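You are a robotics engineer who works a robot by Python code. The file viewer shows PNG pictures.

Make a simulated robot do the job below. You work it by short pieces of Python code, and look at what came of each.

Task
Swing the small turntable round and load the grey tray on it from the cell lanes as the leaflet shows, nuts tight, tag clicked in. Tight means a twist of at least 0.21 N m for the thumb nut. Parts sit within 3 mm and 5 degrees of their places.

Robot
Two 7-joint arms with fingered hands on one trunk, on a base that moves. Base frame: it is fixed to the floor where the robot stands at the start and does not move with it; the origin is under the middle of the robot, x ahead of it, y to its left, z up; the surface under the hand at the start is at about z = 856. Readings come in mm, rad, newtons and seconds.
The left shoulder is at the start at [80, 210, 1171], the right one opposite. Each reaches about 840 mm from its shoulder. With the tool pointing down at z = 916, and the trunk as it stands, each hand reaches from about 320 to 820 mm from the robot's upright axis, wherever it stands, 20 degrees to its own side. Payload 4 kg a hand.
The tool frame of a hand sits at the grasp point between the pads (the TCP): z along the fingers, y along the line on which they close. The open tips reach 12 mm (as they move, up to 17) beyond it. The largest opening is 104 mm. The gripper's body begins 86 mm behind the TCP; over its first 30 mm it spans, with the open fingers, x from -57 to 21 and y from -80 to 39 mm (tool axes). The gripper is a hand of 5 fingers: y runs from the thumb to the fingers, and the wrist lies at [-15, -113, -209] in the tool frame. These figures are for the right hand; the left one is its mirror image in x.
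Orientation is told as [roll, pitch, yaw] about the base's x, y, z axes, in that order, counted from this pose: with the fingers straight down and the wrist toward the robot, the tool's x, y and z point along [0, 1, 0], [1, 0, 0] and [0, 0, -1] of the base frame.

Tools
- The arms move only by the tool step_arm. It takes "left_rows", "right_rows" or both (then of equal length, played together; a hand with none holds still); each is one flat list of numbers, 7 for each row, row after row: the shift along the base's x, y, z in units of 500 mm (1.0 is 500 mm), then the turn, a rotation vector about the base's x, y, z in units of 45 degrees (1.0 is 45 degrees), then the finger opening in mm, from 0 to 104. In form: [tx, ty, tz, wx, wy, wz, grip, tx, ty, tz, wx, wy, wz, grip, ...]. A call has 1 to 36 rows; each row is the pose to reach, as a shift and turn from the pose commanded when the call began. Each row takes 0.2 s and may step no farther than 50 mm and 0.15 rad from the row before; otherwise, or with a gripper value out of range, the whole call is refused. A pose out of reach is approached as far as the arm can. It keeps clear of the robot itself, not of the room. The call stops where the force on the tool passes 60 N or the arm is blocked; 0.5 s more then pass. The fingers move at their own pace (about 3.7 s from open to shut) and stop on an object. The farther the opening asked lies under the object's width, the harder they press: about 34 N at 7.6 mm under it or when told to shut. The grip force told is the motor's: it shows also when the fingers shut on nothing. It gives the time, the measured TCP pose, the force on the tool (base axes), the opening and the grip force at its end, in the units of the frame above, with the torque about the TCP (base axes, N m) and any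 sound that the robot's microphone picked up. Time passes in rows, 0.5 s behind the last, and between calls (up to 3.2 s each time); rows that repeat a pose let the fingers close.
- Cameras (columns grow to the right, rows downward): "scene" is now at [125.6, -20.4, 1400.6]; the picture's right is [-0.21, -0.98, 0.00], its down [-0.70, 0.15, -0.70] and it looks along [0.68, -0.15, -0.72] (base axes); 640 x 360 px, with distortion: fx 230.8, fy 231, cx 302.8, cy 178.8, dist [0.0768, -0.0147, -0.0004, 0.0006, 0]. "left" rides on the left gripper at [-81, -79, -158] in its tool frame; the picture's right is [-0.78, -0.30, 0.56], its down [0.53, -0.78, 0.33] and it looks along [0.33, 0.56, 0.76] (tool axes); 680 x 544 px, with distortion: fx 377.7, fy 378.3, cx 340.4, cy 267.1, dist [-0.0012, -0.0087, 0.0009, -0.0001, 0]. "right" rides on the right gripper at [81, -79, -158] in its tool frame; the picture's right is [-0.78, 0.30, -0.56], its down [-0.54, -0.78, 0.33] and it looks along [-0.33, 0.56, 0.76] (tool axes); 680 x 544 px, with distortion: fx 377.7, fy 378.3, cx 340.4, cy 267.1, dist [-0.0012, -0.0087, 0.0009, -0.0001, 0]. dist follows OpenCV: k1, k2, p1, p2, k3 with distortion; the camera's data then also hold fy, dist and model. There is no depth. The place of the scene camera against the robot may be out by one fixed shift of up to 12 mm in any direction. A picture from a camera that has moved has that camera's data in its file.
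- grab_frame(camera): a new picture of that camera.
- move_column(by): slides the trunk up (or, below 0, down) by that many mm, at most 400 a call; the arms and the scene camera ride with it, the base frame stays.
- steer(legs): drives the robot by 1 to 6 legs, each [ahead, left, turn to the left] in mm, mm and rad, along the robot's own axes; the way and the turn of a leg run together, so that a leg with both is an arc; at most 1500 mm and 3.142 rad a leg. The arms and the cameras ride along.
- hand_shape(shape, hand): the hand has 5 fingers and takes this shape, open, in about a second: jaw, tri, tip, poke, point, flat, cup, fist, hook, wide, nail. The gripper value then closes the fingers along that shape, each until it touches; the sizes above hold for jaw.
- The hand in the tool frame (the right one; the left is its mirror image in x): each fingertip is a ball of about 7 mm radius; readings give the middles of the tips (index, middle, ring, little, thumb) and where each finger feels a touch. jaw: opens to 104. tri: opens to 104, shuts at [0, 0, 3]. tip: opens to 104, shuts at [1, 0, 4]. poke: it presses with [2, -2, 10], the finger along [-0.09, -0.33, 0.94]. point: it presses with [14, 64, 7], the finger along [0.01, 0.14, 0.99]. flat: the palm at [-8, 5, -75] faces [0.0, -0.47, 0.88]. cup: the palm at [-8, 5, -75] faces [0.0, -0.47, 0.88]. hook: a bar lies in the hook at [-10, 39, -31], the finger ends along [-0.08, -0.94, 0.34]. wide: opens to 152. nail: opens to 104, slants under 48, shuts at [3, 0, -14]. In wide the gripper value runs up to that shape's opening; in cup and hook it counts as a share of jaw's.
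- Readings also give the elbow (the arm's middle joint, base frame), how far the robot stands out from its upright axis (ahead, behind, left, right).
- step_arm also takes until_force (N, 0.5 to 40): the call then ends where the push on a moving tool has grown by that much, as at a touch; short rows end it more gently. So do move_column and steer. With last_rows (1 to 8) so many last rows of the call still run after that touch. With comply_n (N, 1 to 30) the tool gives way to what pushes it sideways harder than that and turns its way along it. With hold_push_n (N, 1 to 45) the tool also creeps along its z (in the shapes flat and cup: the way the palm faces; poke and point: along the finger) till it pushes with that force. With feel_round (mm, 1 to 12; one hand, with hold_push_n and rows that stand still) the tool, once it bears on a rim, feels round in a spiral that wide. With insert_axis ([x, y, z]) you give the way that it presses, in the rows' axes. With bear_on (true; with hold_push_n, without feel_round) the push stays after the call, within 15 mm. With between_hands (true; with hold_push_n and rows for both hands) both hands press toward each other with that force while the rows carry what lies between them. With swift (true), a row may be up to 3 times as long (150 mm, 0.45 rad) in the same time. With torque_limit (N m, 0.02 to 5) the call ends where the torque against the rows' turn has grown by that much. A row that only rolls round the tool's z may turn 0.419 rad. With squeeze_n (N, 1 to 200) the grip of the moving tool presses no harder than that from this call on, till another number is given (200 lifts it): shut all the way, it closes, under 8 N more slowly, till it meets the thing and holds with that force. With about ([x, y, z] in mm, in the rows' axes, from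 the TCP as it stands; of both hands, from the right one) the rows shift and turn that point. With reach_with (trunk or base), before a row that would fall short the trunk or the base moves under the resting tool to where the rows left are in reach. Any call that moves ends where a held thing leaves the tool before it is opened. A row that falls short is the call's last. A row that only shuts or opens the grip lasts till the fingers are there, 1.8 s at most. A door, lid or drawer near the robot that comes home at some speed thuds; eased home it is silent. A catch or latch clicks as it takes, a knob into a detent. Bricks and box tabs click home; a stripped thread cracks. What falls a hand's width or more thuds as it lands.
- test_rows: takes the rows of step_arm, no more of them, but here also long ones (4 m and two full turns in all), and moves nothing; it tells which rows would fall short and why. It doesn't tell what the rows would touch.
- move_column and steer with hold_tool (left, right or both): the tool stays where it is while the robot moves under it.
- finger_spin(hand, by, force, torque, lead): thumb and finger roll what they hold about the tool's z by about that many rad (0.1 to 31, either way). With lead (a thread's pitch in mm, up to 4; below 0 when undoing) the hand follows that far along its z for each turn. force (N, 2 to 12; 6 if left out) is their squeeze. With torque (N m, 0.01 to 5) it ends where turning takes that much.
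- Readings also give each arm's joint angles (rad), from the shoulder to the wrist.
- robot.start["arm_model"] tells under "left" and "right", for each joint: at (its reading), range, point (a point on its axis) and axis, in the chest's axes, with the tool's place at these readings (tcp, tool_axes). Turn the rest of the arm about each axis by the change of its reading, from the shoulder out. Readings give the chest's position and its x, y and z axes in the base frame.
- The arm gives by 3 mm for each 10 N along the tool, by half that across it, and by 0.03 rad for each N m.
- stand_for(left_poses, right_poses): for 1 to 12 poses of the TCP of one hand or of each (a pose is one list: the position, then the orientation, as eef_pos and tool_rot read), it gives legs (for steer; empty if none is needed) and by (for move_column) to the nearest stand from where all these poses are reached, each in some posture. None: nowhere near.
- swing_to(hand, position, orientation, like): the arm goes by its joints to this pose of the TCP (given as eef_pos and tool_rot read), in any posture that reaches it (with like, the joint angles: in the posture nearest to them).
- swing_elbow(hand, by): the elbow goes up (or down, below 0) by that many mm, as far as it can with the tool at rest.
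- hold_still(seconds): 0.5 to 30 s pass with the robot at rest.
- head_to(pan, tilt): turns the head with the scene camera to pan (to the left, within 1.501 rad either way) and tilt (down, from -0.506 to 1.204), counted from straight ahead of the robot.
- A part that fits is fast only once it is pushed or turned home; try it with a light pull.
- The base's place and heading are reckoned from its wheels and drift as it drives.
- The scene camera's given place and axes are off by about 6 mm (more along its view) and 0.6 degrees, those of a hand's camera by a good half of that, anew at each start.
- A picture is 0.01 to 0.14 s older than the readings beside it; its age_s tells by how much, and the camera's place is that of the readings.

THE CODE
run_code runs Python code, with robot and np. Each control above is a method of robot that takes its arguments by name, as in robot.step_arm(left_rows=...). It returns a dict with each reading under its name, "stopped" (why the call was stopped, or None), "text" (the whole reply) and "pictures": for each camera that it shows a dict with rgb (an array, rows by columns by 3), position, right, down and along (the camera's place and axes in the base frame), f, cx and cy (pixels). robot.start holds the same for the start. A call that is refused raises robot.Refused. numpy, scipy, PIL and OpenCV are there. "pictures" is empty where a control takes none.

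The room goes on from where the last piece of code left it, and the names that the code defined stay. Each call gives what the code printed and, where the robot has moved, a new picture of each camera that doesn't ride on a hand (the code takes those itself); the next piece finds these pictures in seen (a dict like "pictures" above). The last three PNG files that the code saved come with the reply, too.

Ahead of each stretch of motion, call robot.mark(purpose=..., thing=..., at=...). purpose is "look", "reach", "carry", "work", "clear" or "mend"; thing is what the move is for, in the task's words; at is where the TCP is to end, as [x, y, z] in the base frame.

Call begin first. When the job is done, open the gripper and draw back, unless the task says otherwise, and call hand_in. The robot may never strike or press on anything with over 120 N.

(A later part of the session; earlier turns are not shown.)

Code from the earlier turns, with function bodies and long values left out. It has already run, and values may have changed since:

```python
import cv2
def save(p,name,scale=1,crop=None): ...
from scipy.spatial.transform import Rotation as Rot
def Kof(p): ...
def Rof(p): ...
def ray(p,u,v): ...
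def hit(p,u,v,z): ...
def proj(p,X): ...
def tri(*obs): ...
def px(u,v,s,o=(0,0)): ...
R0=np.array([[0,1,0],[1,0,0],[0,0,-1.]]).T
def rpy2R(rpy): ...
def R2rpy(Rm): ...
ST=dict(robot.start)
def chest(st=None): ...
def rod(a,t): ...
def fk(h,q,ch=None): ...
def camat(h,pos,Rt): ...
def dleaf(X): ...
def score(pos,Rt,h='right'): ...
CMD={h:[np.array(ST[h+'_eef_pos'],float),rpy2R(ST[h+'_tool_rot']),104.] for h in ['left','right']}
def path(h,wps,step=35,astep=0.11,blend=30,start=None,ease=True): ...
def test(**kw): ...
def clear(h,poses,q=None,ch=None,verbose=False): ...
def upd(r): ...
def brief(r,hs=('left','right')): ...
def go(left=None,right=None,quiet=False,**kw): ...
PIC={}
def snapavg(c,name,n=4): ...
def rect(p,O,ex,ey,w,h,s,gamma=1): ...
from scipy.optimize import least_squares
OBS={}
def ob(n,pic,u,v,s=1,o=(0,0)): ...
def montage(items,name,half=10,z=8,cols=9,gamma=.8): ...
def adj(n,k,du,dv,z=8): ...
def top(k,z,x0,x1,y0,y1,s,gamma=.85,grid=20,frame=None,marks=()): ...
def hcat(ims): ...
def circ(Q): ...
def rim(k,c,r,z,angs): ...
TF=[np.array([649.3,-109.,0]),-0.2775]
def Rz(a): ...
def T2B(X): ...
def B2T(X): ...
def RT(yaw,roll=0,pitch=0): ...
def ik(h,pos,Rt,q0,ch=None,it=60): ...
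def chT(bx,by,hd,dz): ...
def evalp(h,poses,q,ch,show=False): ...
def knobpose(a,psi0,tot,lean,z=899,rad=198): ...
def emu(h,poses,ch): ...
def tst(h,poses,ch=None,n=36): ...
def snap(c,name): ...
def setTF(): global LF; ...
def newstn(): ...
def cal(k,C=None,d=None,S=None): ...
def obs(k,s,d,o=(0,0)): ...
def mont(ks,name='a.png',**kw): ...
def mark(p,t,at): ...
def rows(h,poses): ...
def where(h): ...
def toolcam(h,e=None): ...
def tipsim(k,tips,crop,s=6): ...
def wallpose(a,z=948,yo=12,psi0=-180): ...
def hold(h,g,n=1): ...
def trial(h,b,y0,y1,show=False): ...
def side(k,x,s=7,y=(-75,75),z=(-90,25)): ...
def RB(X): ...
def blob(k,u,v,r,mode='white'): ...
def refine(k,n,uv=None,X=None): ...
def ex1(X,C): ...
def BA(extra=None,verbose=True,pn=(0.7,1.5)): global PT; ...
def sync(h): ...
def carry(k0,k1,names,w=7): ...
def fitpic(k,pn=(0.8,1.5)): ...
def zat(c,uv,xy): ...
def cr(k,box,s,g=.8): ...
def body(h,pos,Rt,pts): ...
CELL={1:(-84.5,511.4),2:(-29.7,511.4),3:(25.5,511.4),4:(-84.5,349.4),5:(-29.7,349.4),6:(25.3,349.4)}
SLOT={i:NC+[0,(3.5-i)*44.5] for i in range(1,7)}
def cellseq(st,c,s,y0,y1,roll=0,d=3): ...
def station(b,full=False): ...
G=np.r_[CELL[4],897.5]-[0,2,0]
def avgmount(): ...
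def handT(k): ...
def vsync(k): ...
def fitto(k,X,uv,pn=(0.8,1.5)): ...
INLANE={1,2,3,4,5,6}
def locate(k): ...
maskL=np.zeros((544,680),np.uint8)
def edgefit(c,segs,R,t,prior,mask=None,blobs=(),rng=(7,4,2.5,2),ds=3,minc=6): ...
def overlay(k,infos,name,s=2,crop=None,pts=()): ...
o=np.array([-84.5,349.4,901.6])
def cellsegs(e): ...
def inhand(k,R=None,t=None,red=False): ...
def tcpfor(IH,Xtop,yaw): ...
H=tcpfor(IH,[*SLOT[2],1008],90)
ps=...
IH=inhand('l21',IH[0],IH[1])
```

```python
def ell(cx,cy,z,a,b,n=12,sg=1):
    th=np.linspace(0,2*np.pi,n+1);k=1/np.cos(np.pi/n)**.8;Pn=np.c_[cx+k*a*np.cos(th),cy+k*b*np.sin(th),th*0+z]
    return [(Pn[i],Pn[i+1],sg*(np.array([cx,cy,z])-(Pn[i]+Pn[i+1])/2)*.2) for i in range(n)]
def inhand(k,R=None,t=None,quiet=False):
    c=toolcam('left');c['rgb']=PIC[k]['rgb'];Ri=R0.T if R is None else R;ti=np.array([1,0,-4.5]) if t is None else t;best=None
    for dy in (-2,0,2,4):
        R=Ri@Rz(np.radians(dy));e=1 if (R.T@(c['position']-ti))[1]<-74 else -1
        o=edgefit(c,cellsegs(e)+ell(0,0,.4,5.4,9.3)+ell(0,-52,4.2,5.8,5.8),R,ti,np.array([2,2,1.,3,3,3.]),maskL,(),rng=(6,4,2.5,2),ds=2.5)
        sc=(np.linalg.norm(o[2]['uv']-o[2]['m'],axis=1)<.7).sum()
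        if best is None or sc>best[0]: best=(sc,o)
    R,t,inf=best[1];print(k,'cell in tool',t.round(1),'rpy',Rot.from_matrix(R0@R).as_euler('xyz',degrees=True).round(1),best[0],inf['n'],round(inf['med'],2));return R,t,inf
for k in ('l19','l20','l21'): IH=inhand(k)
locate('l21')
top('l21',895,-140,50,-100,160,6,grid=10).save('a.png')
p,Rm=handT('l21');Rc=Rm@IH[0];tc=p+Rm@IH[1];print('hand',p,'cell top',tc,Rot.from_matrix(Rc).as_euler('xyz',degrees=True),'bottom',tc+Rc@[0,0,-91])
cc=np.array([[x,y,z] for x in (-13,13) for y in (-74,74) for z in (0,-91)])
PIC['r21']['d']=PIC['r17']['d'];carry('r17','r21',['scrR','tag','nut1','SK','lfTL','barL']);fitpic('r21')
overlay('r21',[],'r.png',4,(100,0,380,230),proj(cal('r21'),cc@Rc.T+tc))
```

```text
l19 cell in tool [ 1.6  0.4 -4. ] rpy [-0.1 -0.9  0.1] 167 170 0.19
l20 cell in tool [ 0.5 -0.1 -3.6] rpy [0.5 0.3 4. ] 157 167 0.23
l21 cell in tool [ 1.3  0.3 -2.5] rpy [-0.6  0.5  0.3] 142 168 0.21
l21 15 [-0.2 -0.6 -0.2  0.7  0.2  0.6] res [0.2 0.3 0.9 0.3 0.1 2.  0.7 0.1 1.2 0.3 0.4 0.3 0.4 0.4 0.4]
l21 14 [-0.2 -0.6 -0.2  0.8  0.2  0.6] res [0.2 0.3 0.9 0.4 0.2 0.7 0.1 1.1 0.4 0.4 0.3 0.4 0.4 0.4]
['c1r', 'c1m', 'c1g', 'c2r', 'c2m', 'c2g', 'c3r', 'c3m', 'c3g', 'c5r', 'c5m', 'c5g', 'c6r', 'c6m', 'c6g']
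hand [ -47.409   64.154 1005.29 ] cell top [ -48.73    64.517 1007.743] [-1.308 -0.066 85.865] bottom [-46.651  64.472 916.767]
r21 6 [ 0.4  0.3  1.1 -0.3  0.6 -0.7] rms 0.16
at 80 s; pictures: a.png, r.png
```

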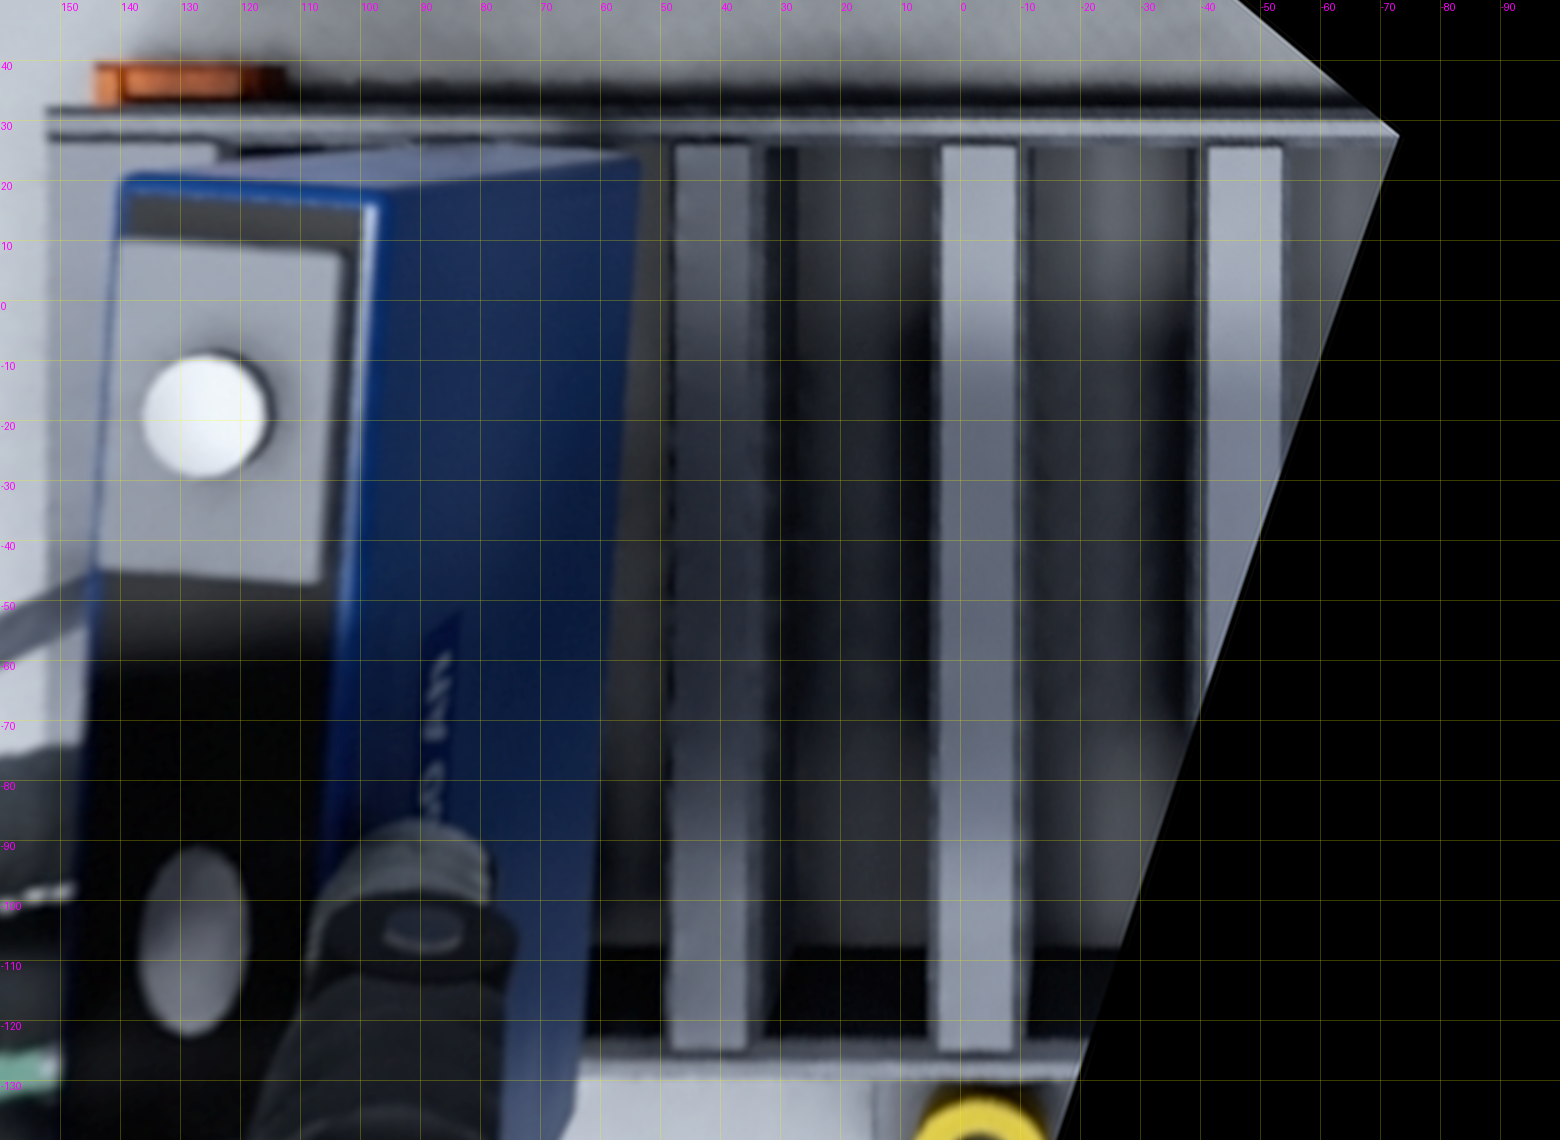

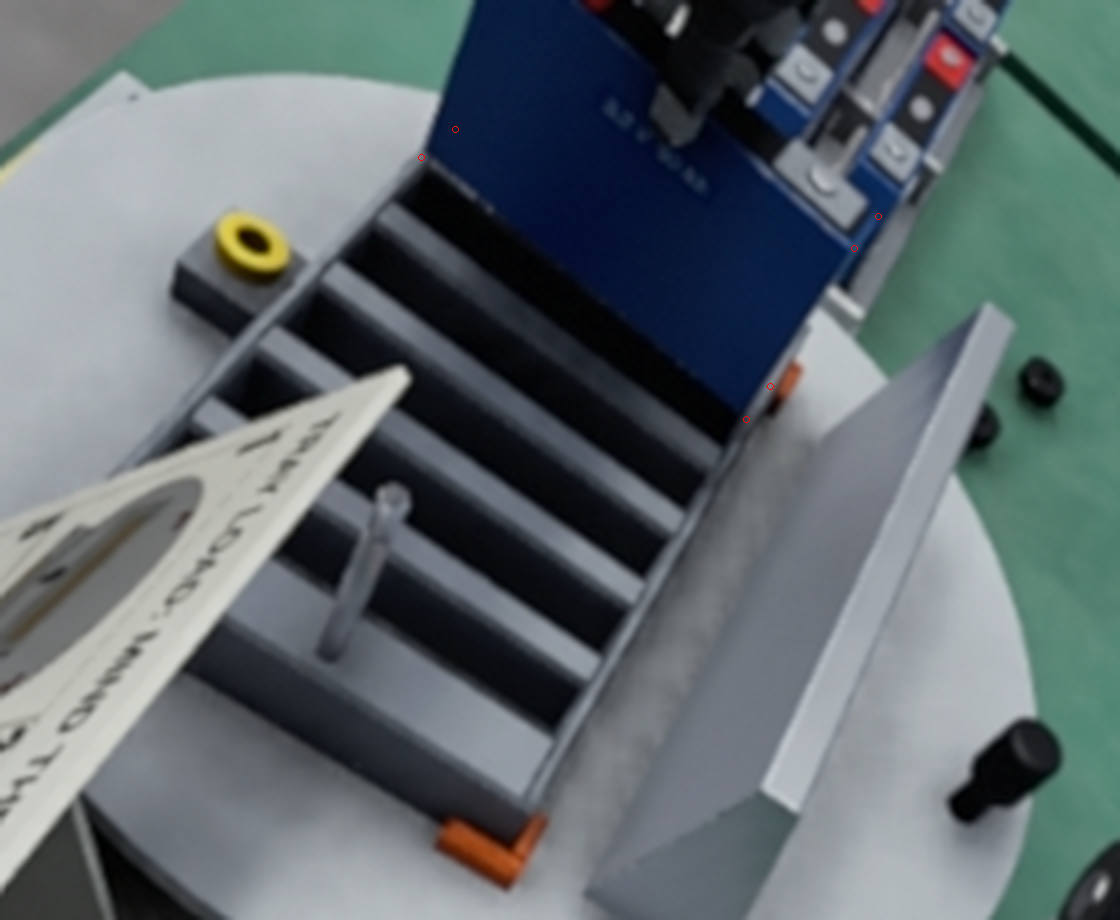

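```python
NC=np.array([-49.3,-2.9]);TY=-.2;SLOT={i:NC+(Rz(np.radians(TY))@[0,(3.5-i)*44.5,0])[:2] for i in range(1,7)}
def state(k,IH):
    p,Rm=handT(k);Rc=Rm@IH[0];tc=p+Rm@IH[1];print('hand',p.round(1),'cell top',tc.round(1),Rot.from_matrix(Rc).as_euler('xyz',degrees=True).round(1),'bottom',(tc+Rc@[0,0,-91]).round(1))
vsync('l21')
ps=path('left',[tcpfor(IH,[*SLOT[2],996],90+TY),tcpfor(IH,[*SLOT[2],974],90+TY)],step=5,astep=.03,ease=False,blend=0)
r=go(left=ps,until_force=5,quiet=True);where('left')
snapavg('left','l22',3);IH=inhand('l22');locate('l22');state('l22',IH);overlay('l22',[IH[2]],'l.png',2)
```

```text
seen hand at [ -47.4   64.2 1005.3] [-0.7 -0.6 85.5]
left T pos [-47.6  62.5 970.1] rpy [ 0.6 -0.3 89.8] F [ 0.2 -0.4 -8.3] Tq [-0.02  0.03 -0.03] w 17.9 gf 30.1 tips [[-8.1, 16.0, 3.9], [10.9, 17.9, 3.8], [28.5, 18.0, -0.7], [43.6, 14.3, -11.3], [-0.7, -18.1, 2.1]]
l22 cell in tool [ 0.7  0.3 -2.3] rpy [-1.7 -0.2  0. ] 139 169 0.35
l22 12 [-0.2 -0.9 -0.1  0.5  0.4  0.7] res [0.7 0.2 1.  0.5 0.2 1.2 0.5 0.3 0.2 0.5 0.3 0.4]
['c1r', 'c1m', 'c1g', 'c2r', 'c2m', 'c2g', 'c5r', 'c5m', 'c5g', 'c6r', 'c6m', 'c6g']
hand [-47.2  62.7 970.8] cell top [-48.  63. 973.] [-1.1 -0.5 89.7] bottom [-46.1  63.8 882.1]
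at 82 s; pictures: scene, l.png
```

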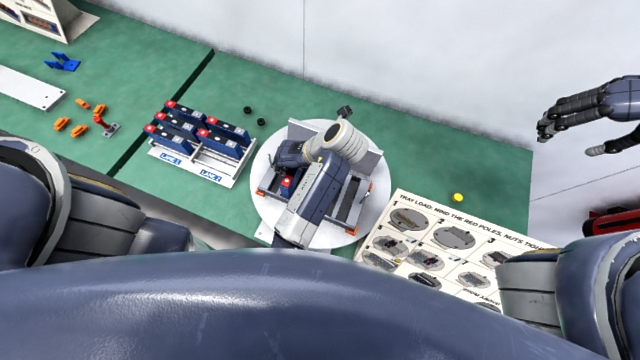

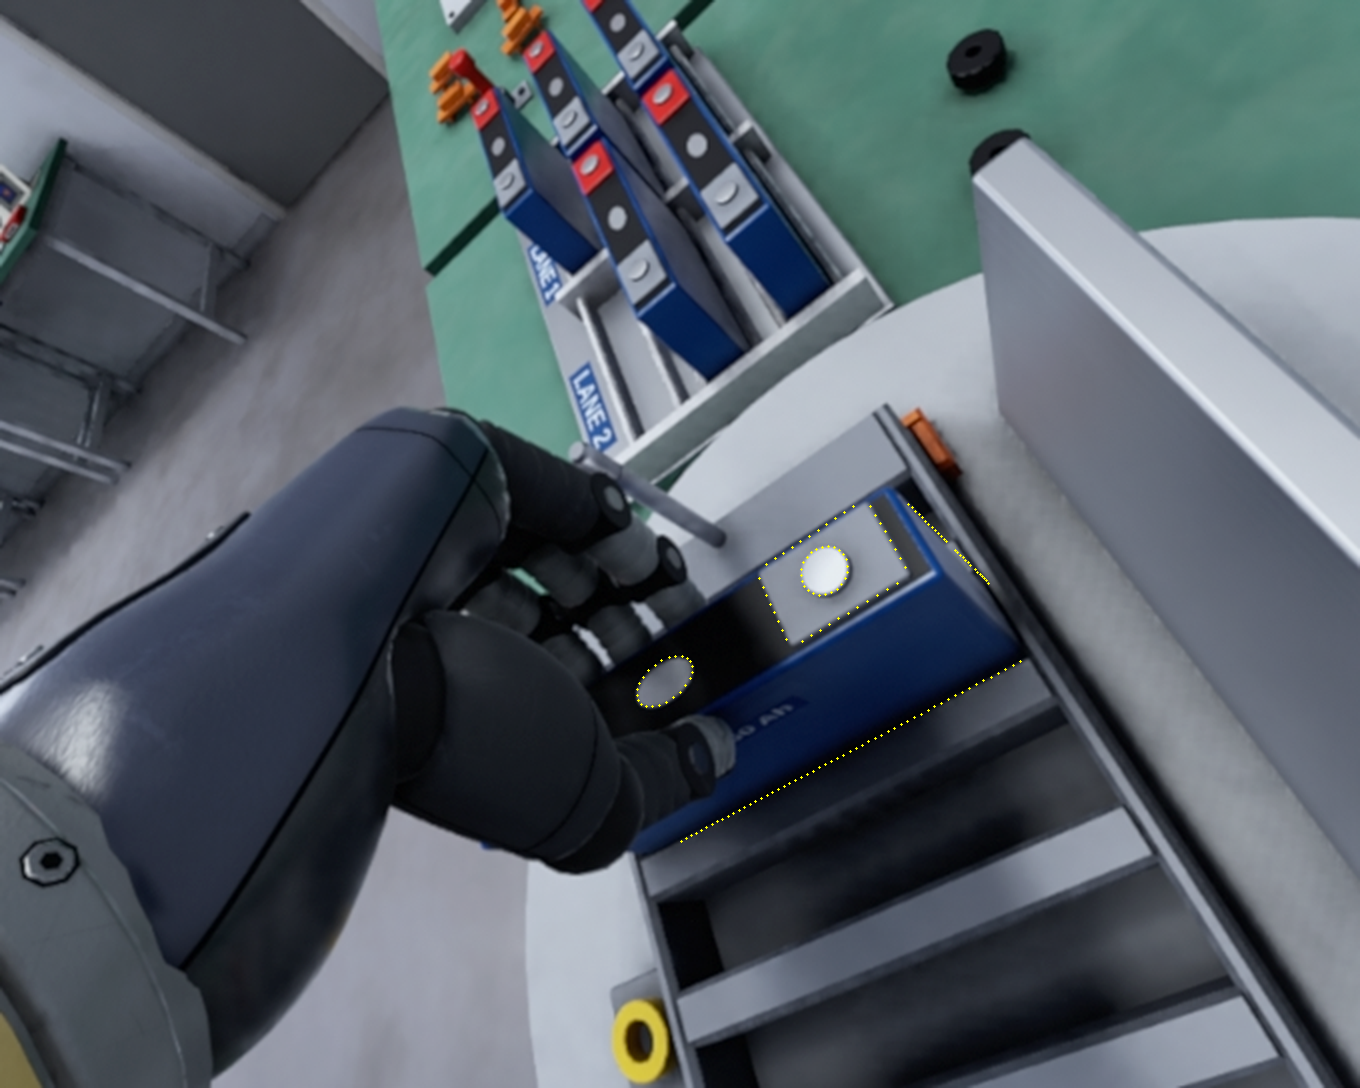

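```python
p,Rm,_=CMD['left']
r=go(left=[(p+Rz(TF[1])@[-z/21.5,z/30,-z],Rm,0) for z in (5,11,16,19.5,21.5)],quiet=True);where('left')
snapavg('left','l23',3);locate('l23');state('l23',IH)
def seq1(y0,y1,c,s,off,roll=0,d=5):
    a=np.r_[CELL[c],901.6-d]-Rz(np.radians(y0))@[0,off,0];b=np.r_[SLOT[s],952.6-d]-Rz(np.radians(y1))@[0,off,0];st=CMD['left'];ys=np.degrees(R2rpy(Rz(-TF[1])@st[1])[2])
    return path('left',[(st[0]+[0,0,60],),((st[0]+T2B(a+[0,0,150]))/2,RT((ys+y0)/2)),(T2B(a+[0,0,50]),RT(y0,roll)),(T2B(a),),(T2B(a+[0,0,150]),),(T2B((a+b)/2+[0,0,170]),RT((y0+y1)/2,roll)),(T2B(b+[0,0,140]),RT(y1,roll)),(T2B(b),)],start=st,step=70,astep=.3,blend=0,ease=False)
for a in [(180,-90,1,1,17),(180,-90,5,1,17),(0,90,1,1,-17),(0,90,5,1,-17)]: print(a,tst('left',seq1(*a))[:200])
```

```text
left T pos [-47.   62.8 951. ] rpy [ 0.6 -0.3 89.8] F [-1.   0.2 -4. ] Tq [-0.03  0.01 -0.04] w 17.9 gf 30.5 tips [[-8.1, 16.0, 3.9], [10.9, 17.9, 3.8], [28.5, 18.0, -0.7], [43.6, 14.3, -11.3], [-0.7, -18.1, 2.1]]
l23 11 [-0.2 -0.5 -0.1  0.4  0.1  0.4] res [0.8 0.2 1.1 0.2 1.2 0.7 0.3 0.1 0.6 0.2 0.4]
['c1r', 'c1m', 'c1g', 'c2m', 'c2g', 'c5r', 'c5m', 'c5g', 'c6r', 'c6m', 'c6g']
hand [-47.5  63.8 951.4] cell top [-48.2  64.1 953.7] [-1.2 -0.5 89.7] bottom [-46.4  64.8 862.7]
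(180, -90, 1, 1, 17) every row is in reach
(180, -90, 5, 1, 17) every row is in reach
(0, 90, 1, 1, -17) every row is in reach
(0, 90, 5, 1, -17) every row is in reach
at 83 s; pictures: scene
```

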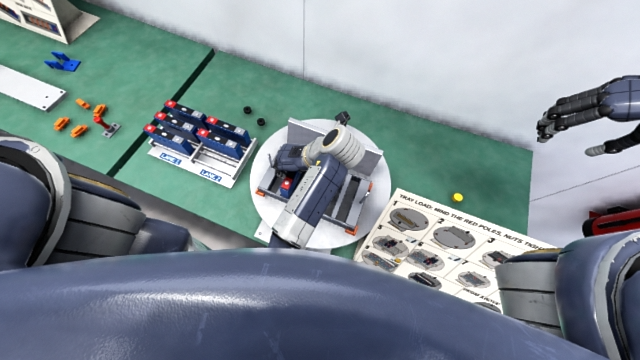

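```python
print(tst('left',seq1(0,90,6,1,-13.7,-30))[:200])
def grasp(c,off,d): return np.r_[CELL[c],901.6-d]-[0,off,0]
def reach(c,off,d,roll=0,opn=32,up=62,out=None):
    G=grasp(c,off,d);p,Rm,_=CMD['left'];ys=np.degrees(R2rpy(Rz(-TF[1])@Rm)[2]);a=p+(np.array([0,0,up]) if out is None else out);b=T2B(G+[0,0,105]);m=(a+b)/2;m[2]=1045
    return [(p,Rm,opn)]+path('left',[(p+(a-p)*.3,None,opn,9),(a,None,36,25),(m,RT(ys/2,roll/2),40),(b,RT(0,roll),40),(T2B(G+[0,0,34]),None,None,28)],start=[p,Rm,opn],step=38,astep=.13,blend=40),G
ps,G=reach(6,-13.7,6,-30)
t=tst('left',ps);print(len(ps),t)
if t.startswith('every'):
    mark('reach','cell',T2B(G))
    r=go(left=ps,quiet=True);where('left');print(B2T(ST['left_elbow']),ST['left_joint angles'],r.get('heard'))
    snapavg('left','l24',3);locate('l24');vsync('l24');save(PIC['l24'],'l.png',2)
```

```text
left hand would fall short: row 15, 16, 17 (row 15: the arm would meet the robot's body; short by 37.0 mm and 0.209 rad; another posture of the arm reaches the last pose; with reach_with the robot loo
22 every row is in reach
left T pos [ 25.1 362.4 928.7] rpy [-30.2   0.2  -0. ] F [-0.2  0.1 -0.3] Tq [ 0.04 -0.02  0.02] w 39.1 gf 0.0 tips [[-6.2, 27.0, 3.8], [10.5, 27.3, 3.8], [28.1, 27.0, 0.3], [41.4, 28.9, -12.0], [-0.1, -27.6, 3.3]]
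[-183.274  196.841 1116.7  ] [0.178, 0.735, 0.997, 0.984, 0.182, -1.667, -1.047] None
l24 5 [ 0.3 -1.1  0.2  0.7  0.8  1.3] res [0.8 0.5 0.6 0.5 0.3]
['c5r', 'c5m', 'c5g', 'c6m', 'c6g']
seen hand at [ 25.9 363.2 929.4] [-30.2   0.1  -0.1]
at 89 s; pictures: scene, l.png
```

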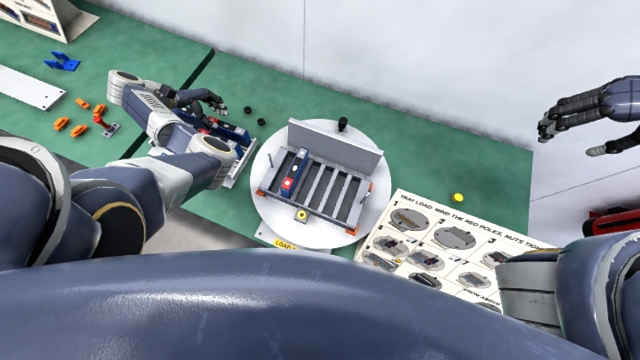

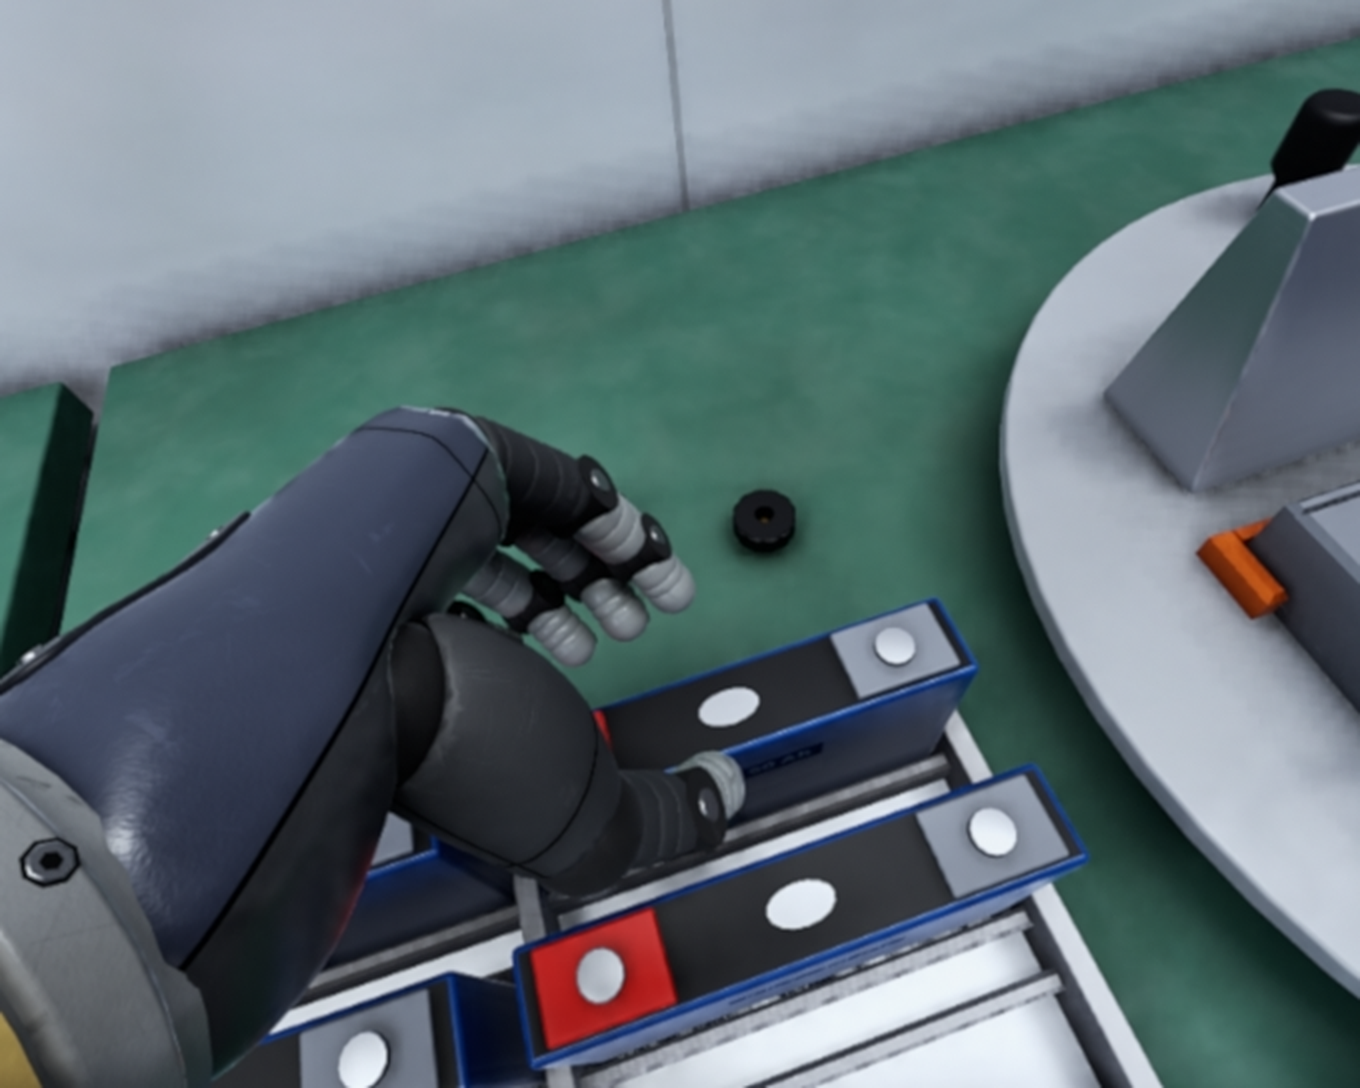

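```python
def nomIH(G,c,roll):
    Rm=rpy2R(np.radians([roll,0,0]));return Rm.T,Rm.T@(np.r_[CELL[c],901.6]-G)
for roll in (-30,-24):
  IHn=nomIH(G,6,roll)
  for dx in (0,40,70):
    ps=path('left',[tcpfor(IHn,[*CELL[6],901.6],0),tcpfor(IHn,[*CELL[6],1040],0),tcpfor(IHn,[dx/2-10,220,1095],50),tcpfor(IHn,[-49+dx,112,1090],90),tcpfor(IHn,[-49+dx*.3,110,1045],90),tcpfor(IHn,[*SLOT[1],1005],90),tcpfor(IHn,[*SLOT[1],953],90)],step=30,astep=.15,blend=0,ease=False)
    print(roll,dx,len(ps),tst('left',ps)[:200])
    ps=path('left',[tcpfor(IHn,[*CELL[6],901.6],0),tcpfor(IHn,[*CELL[6],1040],0),tcpfor(IHn,[dx/2-10,200,1095],30),tcpfor(IHn,[-49+dx,-90,1075],90),tcpfor(IHn,[-49+dx*.3,-105,1045],90),tcpfor(IHn,[*SLOT[6],1005],90),tcpfor(IHn,[*SLOT[6],953],90)],step=35,astep=.15,blend=0,ease=False)
    print('   slot6',len(ps),tst('left',ps)[:200])
```

```text
-30 0 21 every row is in reach
   slot6 23 every row is in reach
-30 40 22 every row is in reach
   slot6 23 every row is in reach
-30 70 22 every row is in reach
   slot6 23 every row is in reach
-24 0 21 every row is in reach
   slot6 23 every row is in reach
-24 40 22 every row is in reach
   slot6 23 every row is in reach
-24 70 22 every row is in reach
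   slot6 23 every row is in reach
at 89 s; pictures: scene
```

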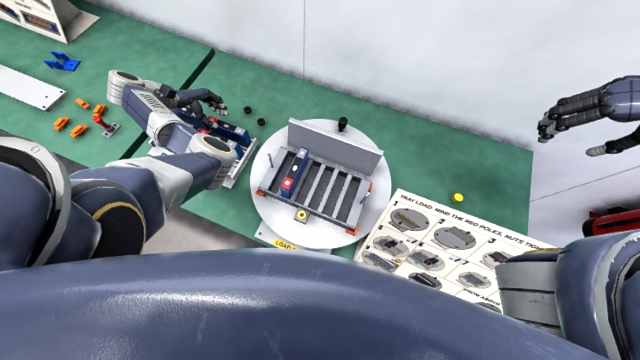

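```python
def pick(c,G,roll,s,lift=(3,9,18,28,34)):
    ps=path('left',[(T2B(G),RT(0,roll),36)],step=12);p,Rm,_=ps[-1]
    go(left=ps+[(p,Rm,0)],squeeze_n=34,quiet=True);where('left');INLANE.discard(c)
    mark('carry','cell',T2B([*SLOT[s],948]))
    if lift: go(left=[(p+[0,0,z],Rm,0) for z in lift],quiet=True);where('left')
    print(ST.get('left_touch'))
pick(6,G,-30,1);IHn=nomIH(G,6,-30)
snapavg('left','l25',2);print(IHn[1]);IH=inhand('l25',*IHn);locate('l25');state('l25',IH);overlay('l25',[IH[2]],'l.png',2)
```

```text
left T pos [ 24.7 364.2 893.8] rpy [-30.   -0.   -0.3] F [ 0.7 -0.9  0.2] Tq [ 0.02 -0.11 -0.29] w 19.8 gf 34.5 tips [[-5.6, 16.8, 3.4], [10.2, 18.0, 3.0], [27.7, 16.9, -0.6], [43.3, 17.2, -11.9], [-1.1, -17.6, 3.1]]
left T pos [ 23.7 362.8 928.5] rpy [-29.9   0.2  -0.1] F [-0.5  0.2 -8.8] Tq [ 0.12 -0.01  0.02] w 18.4 gf 33.9 tips [[-4.3, 17.5, 3.7], [10.5, 16.9, 3.2], [27.8, 15.7, -0.1], [41.6, 13.7, -12.1], [-3.0, -16.8, 2.6]]
[[-6.1, 15.6, 4.1], [9.5, 13.5, 3.2], [26.5, 10.8, -0.4], [43.2, 8.6, -12.1], [-2.3, -12.9, 2.9]]
[-14.865   0.      1.654]
l25 cell in tool [-16.5   1.9   3.4] rpy [34.3  0.2  6.6] 139 157 0.25
l25 3 [-0.3 -0.7  0.1  0.5  0.1  0.9] res [0.6 0.5 0.6]
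['c5r', 'c5m', 'c5g']
hand [ 25.4 364.  929.1] cell top [ 27.3 347.9 934.4] [4.6 3.6 5.7] bottom [ 20.9 354.6 843.8]
at 93 s; pictures: scene, l.png
```

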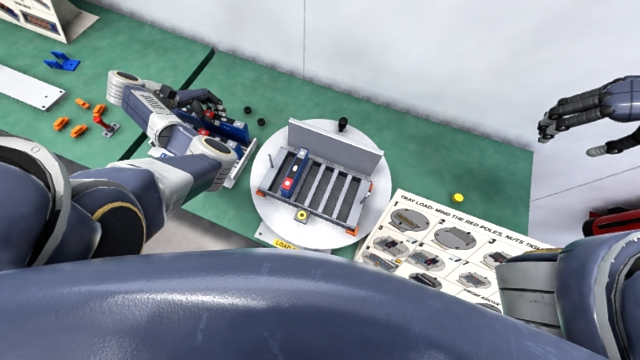

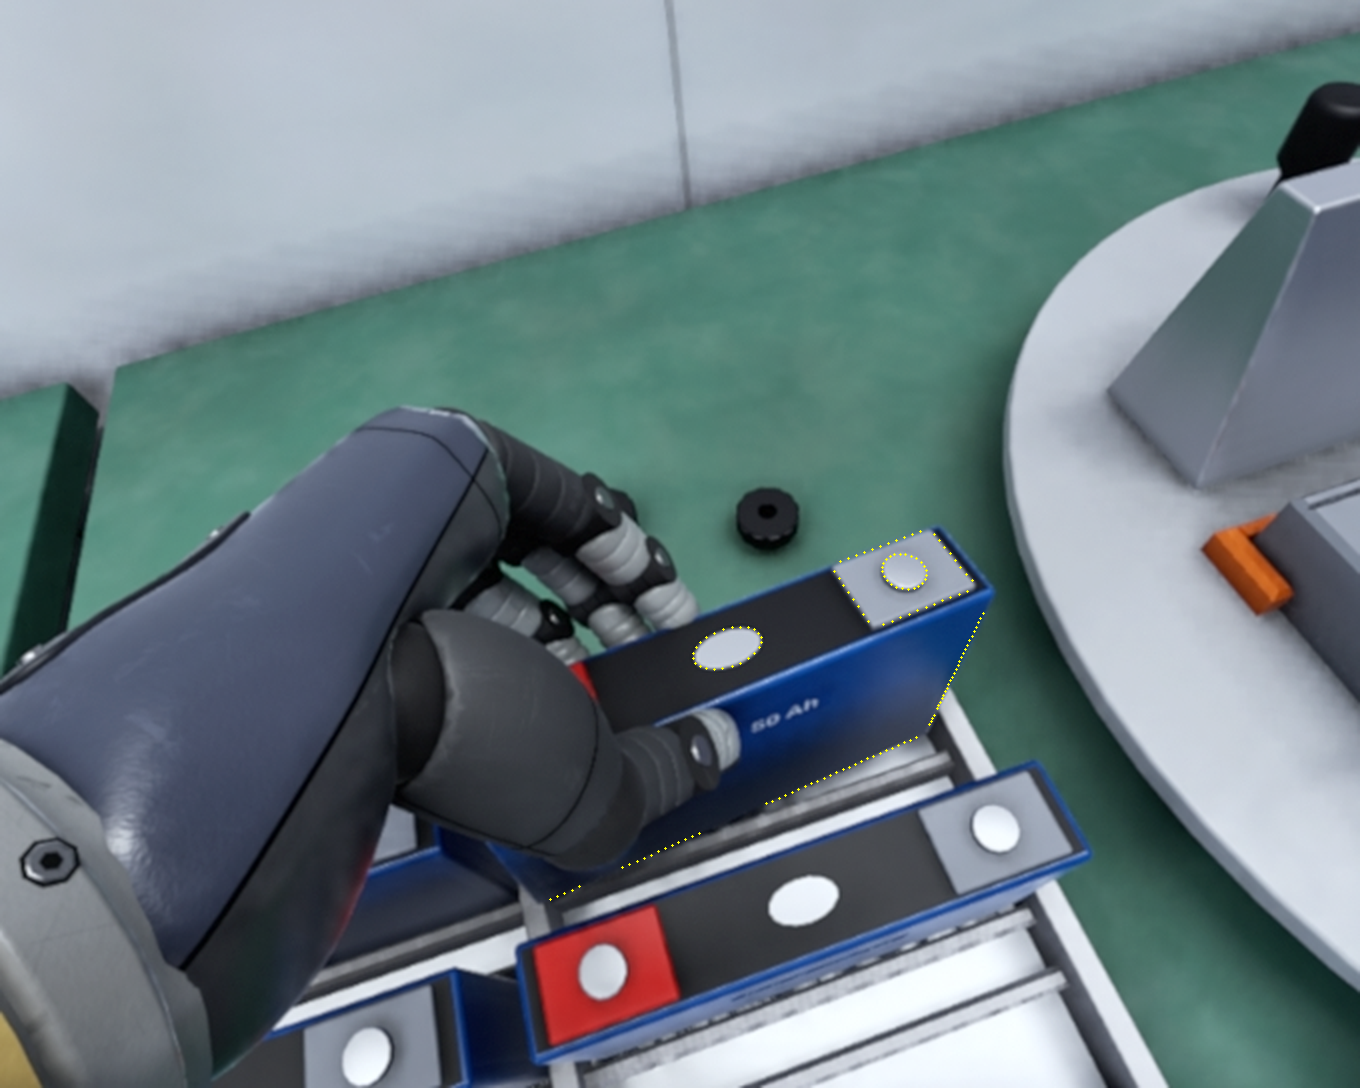

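```python
vsync('l25')
IHe=(R0.T@Rot.from_euler('xyz',[35.5,0,3],degrees=True).as_matrix(),IH[1]*[1,.5,1])
ps=path('left',[(CMD['left'][0]+[0,0,112],),tcpfor(IHe,[0,225,1098],50),tcpfor(IHe,[-40,108,1096],90),(*tcpfor(IHe,[*SLOT[1],1010],90),None,26)],step=36,astep=.13,blend=30)
t=tst('left',ps+[tcpfor(IHe,[*SLOT[1],953],90)]);print(len(ps),t);print(np.array([B2T(p[0]) for p in ps]).round().T)
if t.startswith('every'):
    r=go(left=ps,quiet=True);where('left');print(B2T(ST['left_elbow']),ST['left_joint angles'])
    for c,n in (('left','l26'),('right','r26')): snapavg(c,n,2)
    IH=inhand('l26',*IHe);locate('l26');state('l26',IH)
    overlay('l26',[IH[2]],'l.png',2);save(PIC['r26'],'r.png',4,(100,0,380,230))
```

```text
seen hand at [ 25.4 364.  929.1] [-29.8   0.1  -0. ]
20 every row is in reach
[[  25.   25.   25.   23.   18.   13.    7.    2.   -4.  -10.  -16.  -24.  -32.  -40.  -47.  -54.  -58.  -61.  -63.  -64.]
 [ 364.  364.  364.  355.  340.  320.  301.  282.  263.  243.  222.  199.  177.  154.  132.  115.  108.  108.  108.  108.]
 [ 946.  981. 1015. 1040. 1050. 1058. 1065. 1073. 1080. 1087. 1090. 1091. 1090. 1090. 1089. 1082. 1065. 1040. 1016. 1003.]]
left T pos [ -64.3  107.4 1003. ] rpy [-35.2  -1.4  87.9] F [ 1.3  0.6 -9.7] Tq [ 0.01  0.13 -0.01] w 17.3 gf 34.8 tips [[-5.4, 17.5, 3.7], [12.1, 16.9, 3.7], [27.8, 15.7, -0.1], [43.3, 15.1, -12.2], [1.3, -18.2, 2.9]]
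[-490.376   47.075 1088.6  ] [0.419, -0.478, -1.031, 2.04, -1.199, -1.351, 1.963]
l26 cell in tool [-14.7   0.3   4.1] rpy [34.6 -0.1  3.2] 146 161 0.22
l26 11 [ 0.7 -0.9  0.2  0.4  1.6  0.5] res [0.4 0.2 0.2 0.2 0.1 1.8 0.3 0.3 0.3 0.4 0.5]
l26 10 [ 0.6 -0.8  0.2  0.3  1.5  0.5] res [0.3 0.1 0.3 0.2 0.  0.3 0.3 0.3 0.3 0.5]
['c1r', 'c1m', 'c1g', 'c2r', 'c2m', 'c2g', 'c3r', 'c3m', 'c5r', 'c5m', 'c5g']
hand [ -63.   107.2 1003.6] cell top [ -48.6  106.8 1008.7] [-0.6  0.2 90.5] bottom [-47.7 106.5 917.7]
at 100 s; pictures: scene, l.png, r.png
```

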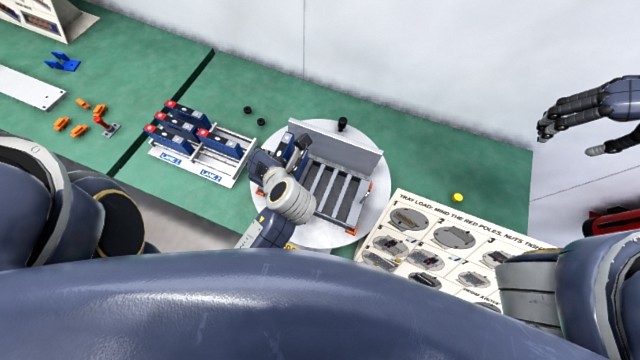

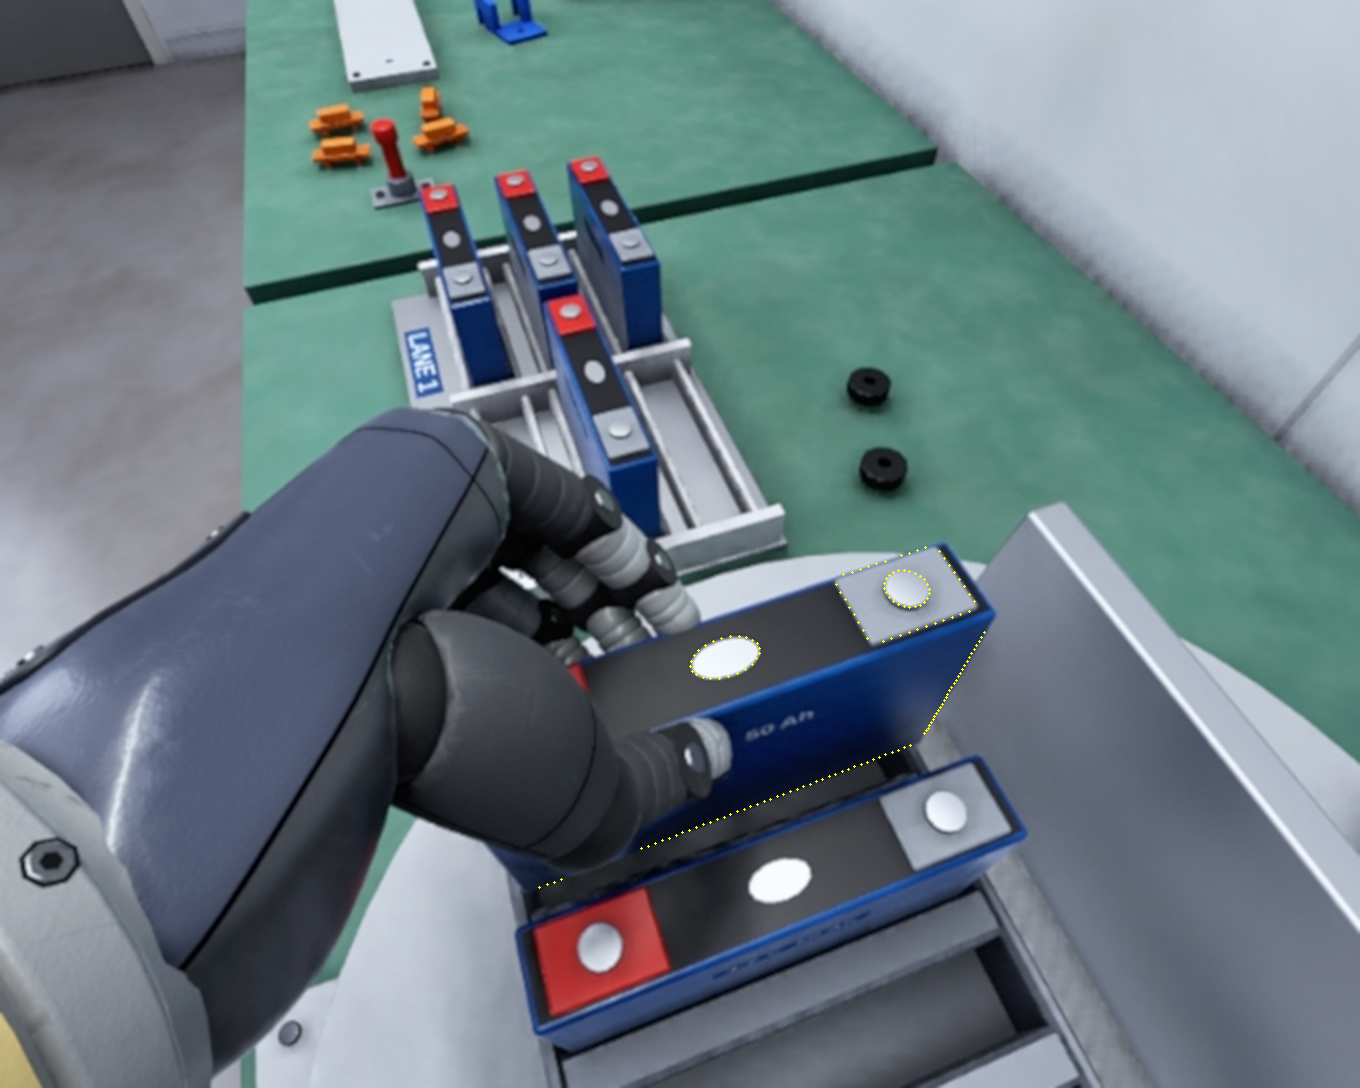

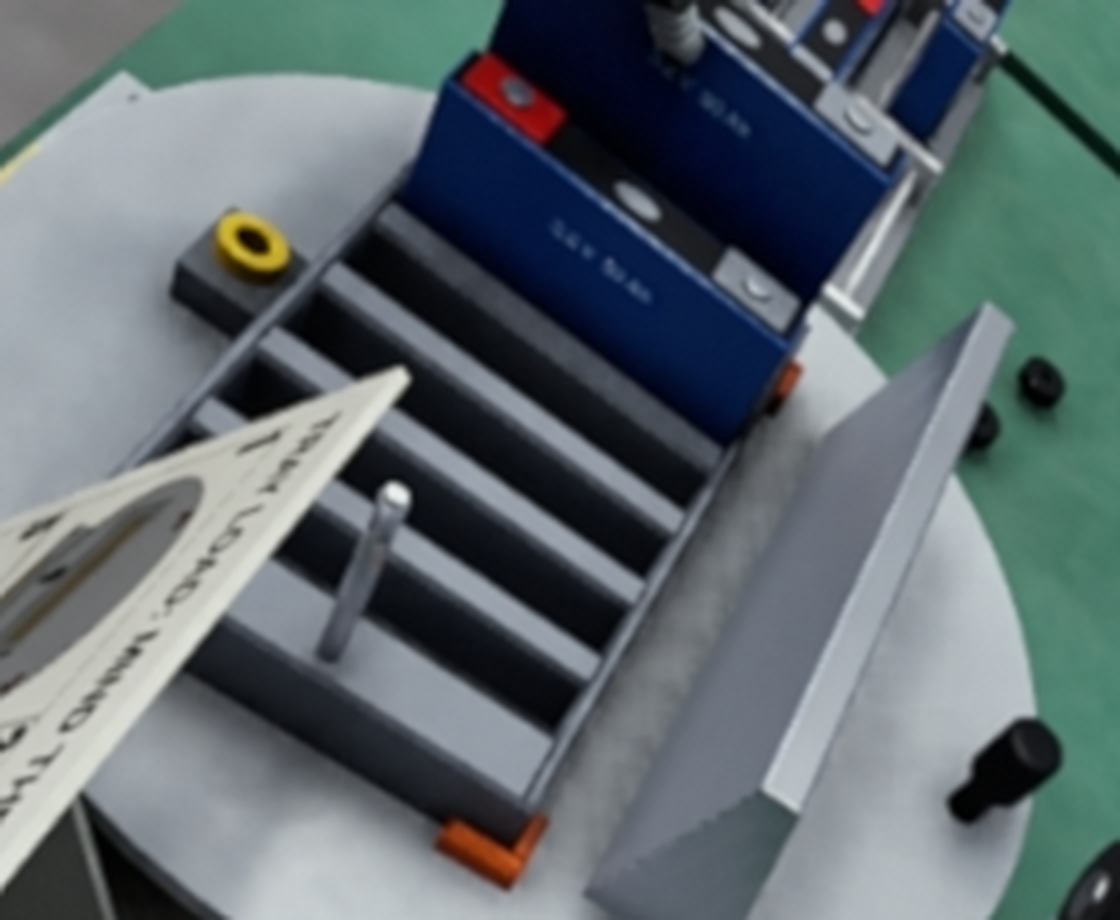

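```python
c=cal('l26');print([hit(c,*blob('l26',*px(u,v,2),13),z).round(1) for u,v,z in ((600,947,957.3),(780,880,953.5),(946,811,957.3))])
def insert(k,IH,s,yaw,ztop=952.3,dxy=(0,0)):
    vsync(k);S_=SLOT[s]+dxy
    ps=path('left',[tcpfor(IH,[*S_,996],yaw+TY),tcpfor(IH,[*S_,972],yaw+TY)],step=5,astep=.03,ease=False,blend=0)
    r=go(left=ps,until_force=5,quiet=True);where('left')
    if r['stopped']: return r
    p,Rm,_=CMD['left'];D=972-ztop
    r=go(left=[(p-[0,0,D*f],Rm,0) for f in (.25,.52,.76,.92,1)],quiet=True);where('left');print(ST.get('left_touch'));return r
r=insert('l26',IH,1,90)
for c,n in (('left','l27'),('right','r27')): snapavg(c,n,2)
IH2=inhand('l27',*IH[:2]);locate('l27');state('l27',IH2)
overlay('l27',[IH2[2]],'l.png',2);save(PIC['r27'],'r.png',4,(100,0,380,230))
```

```text
[array([-100.2,   62.6,  957.3]), array([-47.6,  62.7, 953.5]), array([  5.1,  62.9, 957.3])]
seen hand at [ -63.   107.2 1003.6] [-35.2  -1.5  87.9]
left T pos [-65.2 107.3 966.3] rpy [-34.8  -1.7  86.8] F [ 0.4 -2.  -7.6] Tq [-0.07  0.05  0.01] w 17.3 gf 34.1 tips [[-5.4, 17.5, 3.7], [10.9, 16.9, 4.9], [27.3, 15.9, 1.1], [43.3, 15.1, -12.2], [-0.1, -17.9, 2.6]]
left T pos [-65.4 107.6 949.5] rpy [-34.8  -1.7  86.8] F [ 0.1 -3.2  1.1] Tq [-0.03  0.16 -0.04] w 17.3 gf 33.7 tips [[-5.4, 17.5, 3.7], [10.9, 16.9, 4.9], [27.3, 15.9, 1.1], [42.8, 15.6, -12.7], [-0.1, -17.9, 2.6]]
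[[-5.3, 12.8, 3.8], [11.0, 11.6, 3.9], [26.8, 10.6, 0.6], [42.7, 9.3, -13.1], [0.1, -14.2, 3.0]]
l27 cell in tool [-14.1   1.7   6.4] rpy [33.2 -0.3  2.8] 98 116 0.39
l27 11 [ 1.7 -1.6 -0.   0.5  2.8  0.5] res [0.4 0.3 0.5 0.1 1.5 0.6 0.1 1.4 0.5 0.3 0.6]
l27 9 [ 1.8 -1.5  0.1  0.4  2.4  0.7] res [0.3 0.4 0.3 0.1 0.4 0.1 0.3 0.4 0.7]
['c1r', 'c1m', 'c2r', 'c2m', 'c2g', 'c3r', 'c3m', 'c3g', 'c5r', 'c5m', 'c5g']
hand [-63.7 108.1 949.7] cell top [-48.5 108.8 952.6] [-1.8 -0.5 89.2] bottom [-45.6 109.5 861.6]
at 103 s; pictures: scene, l.png, r.png
```

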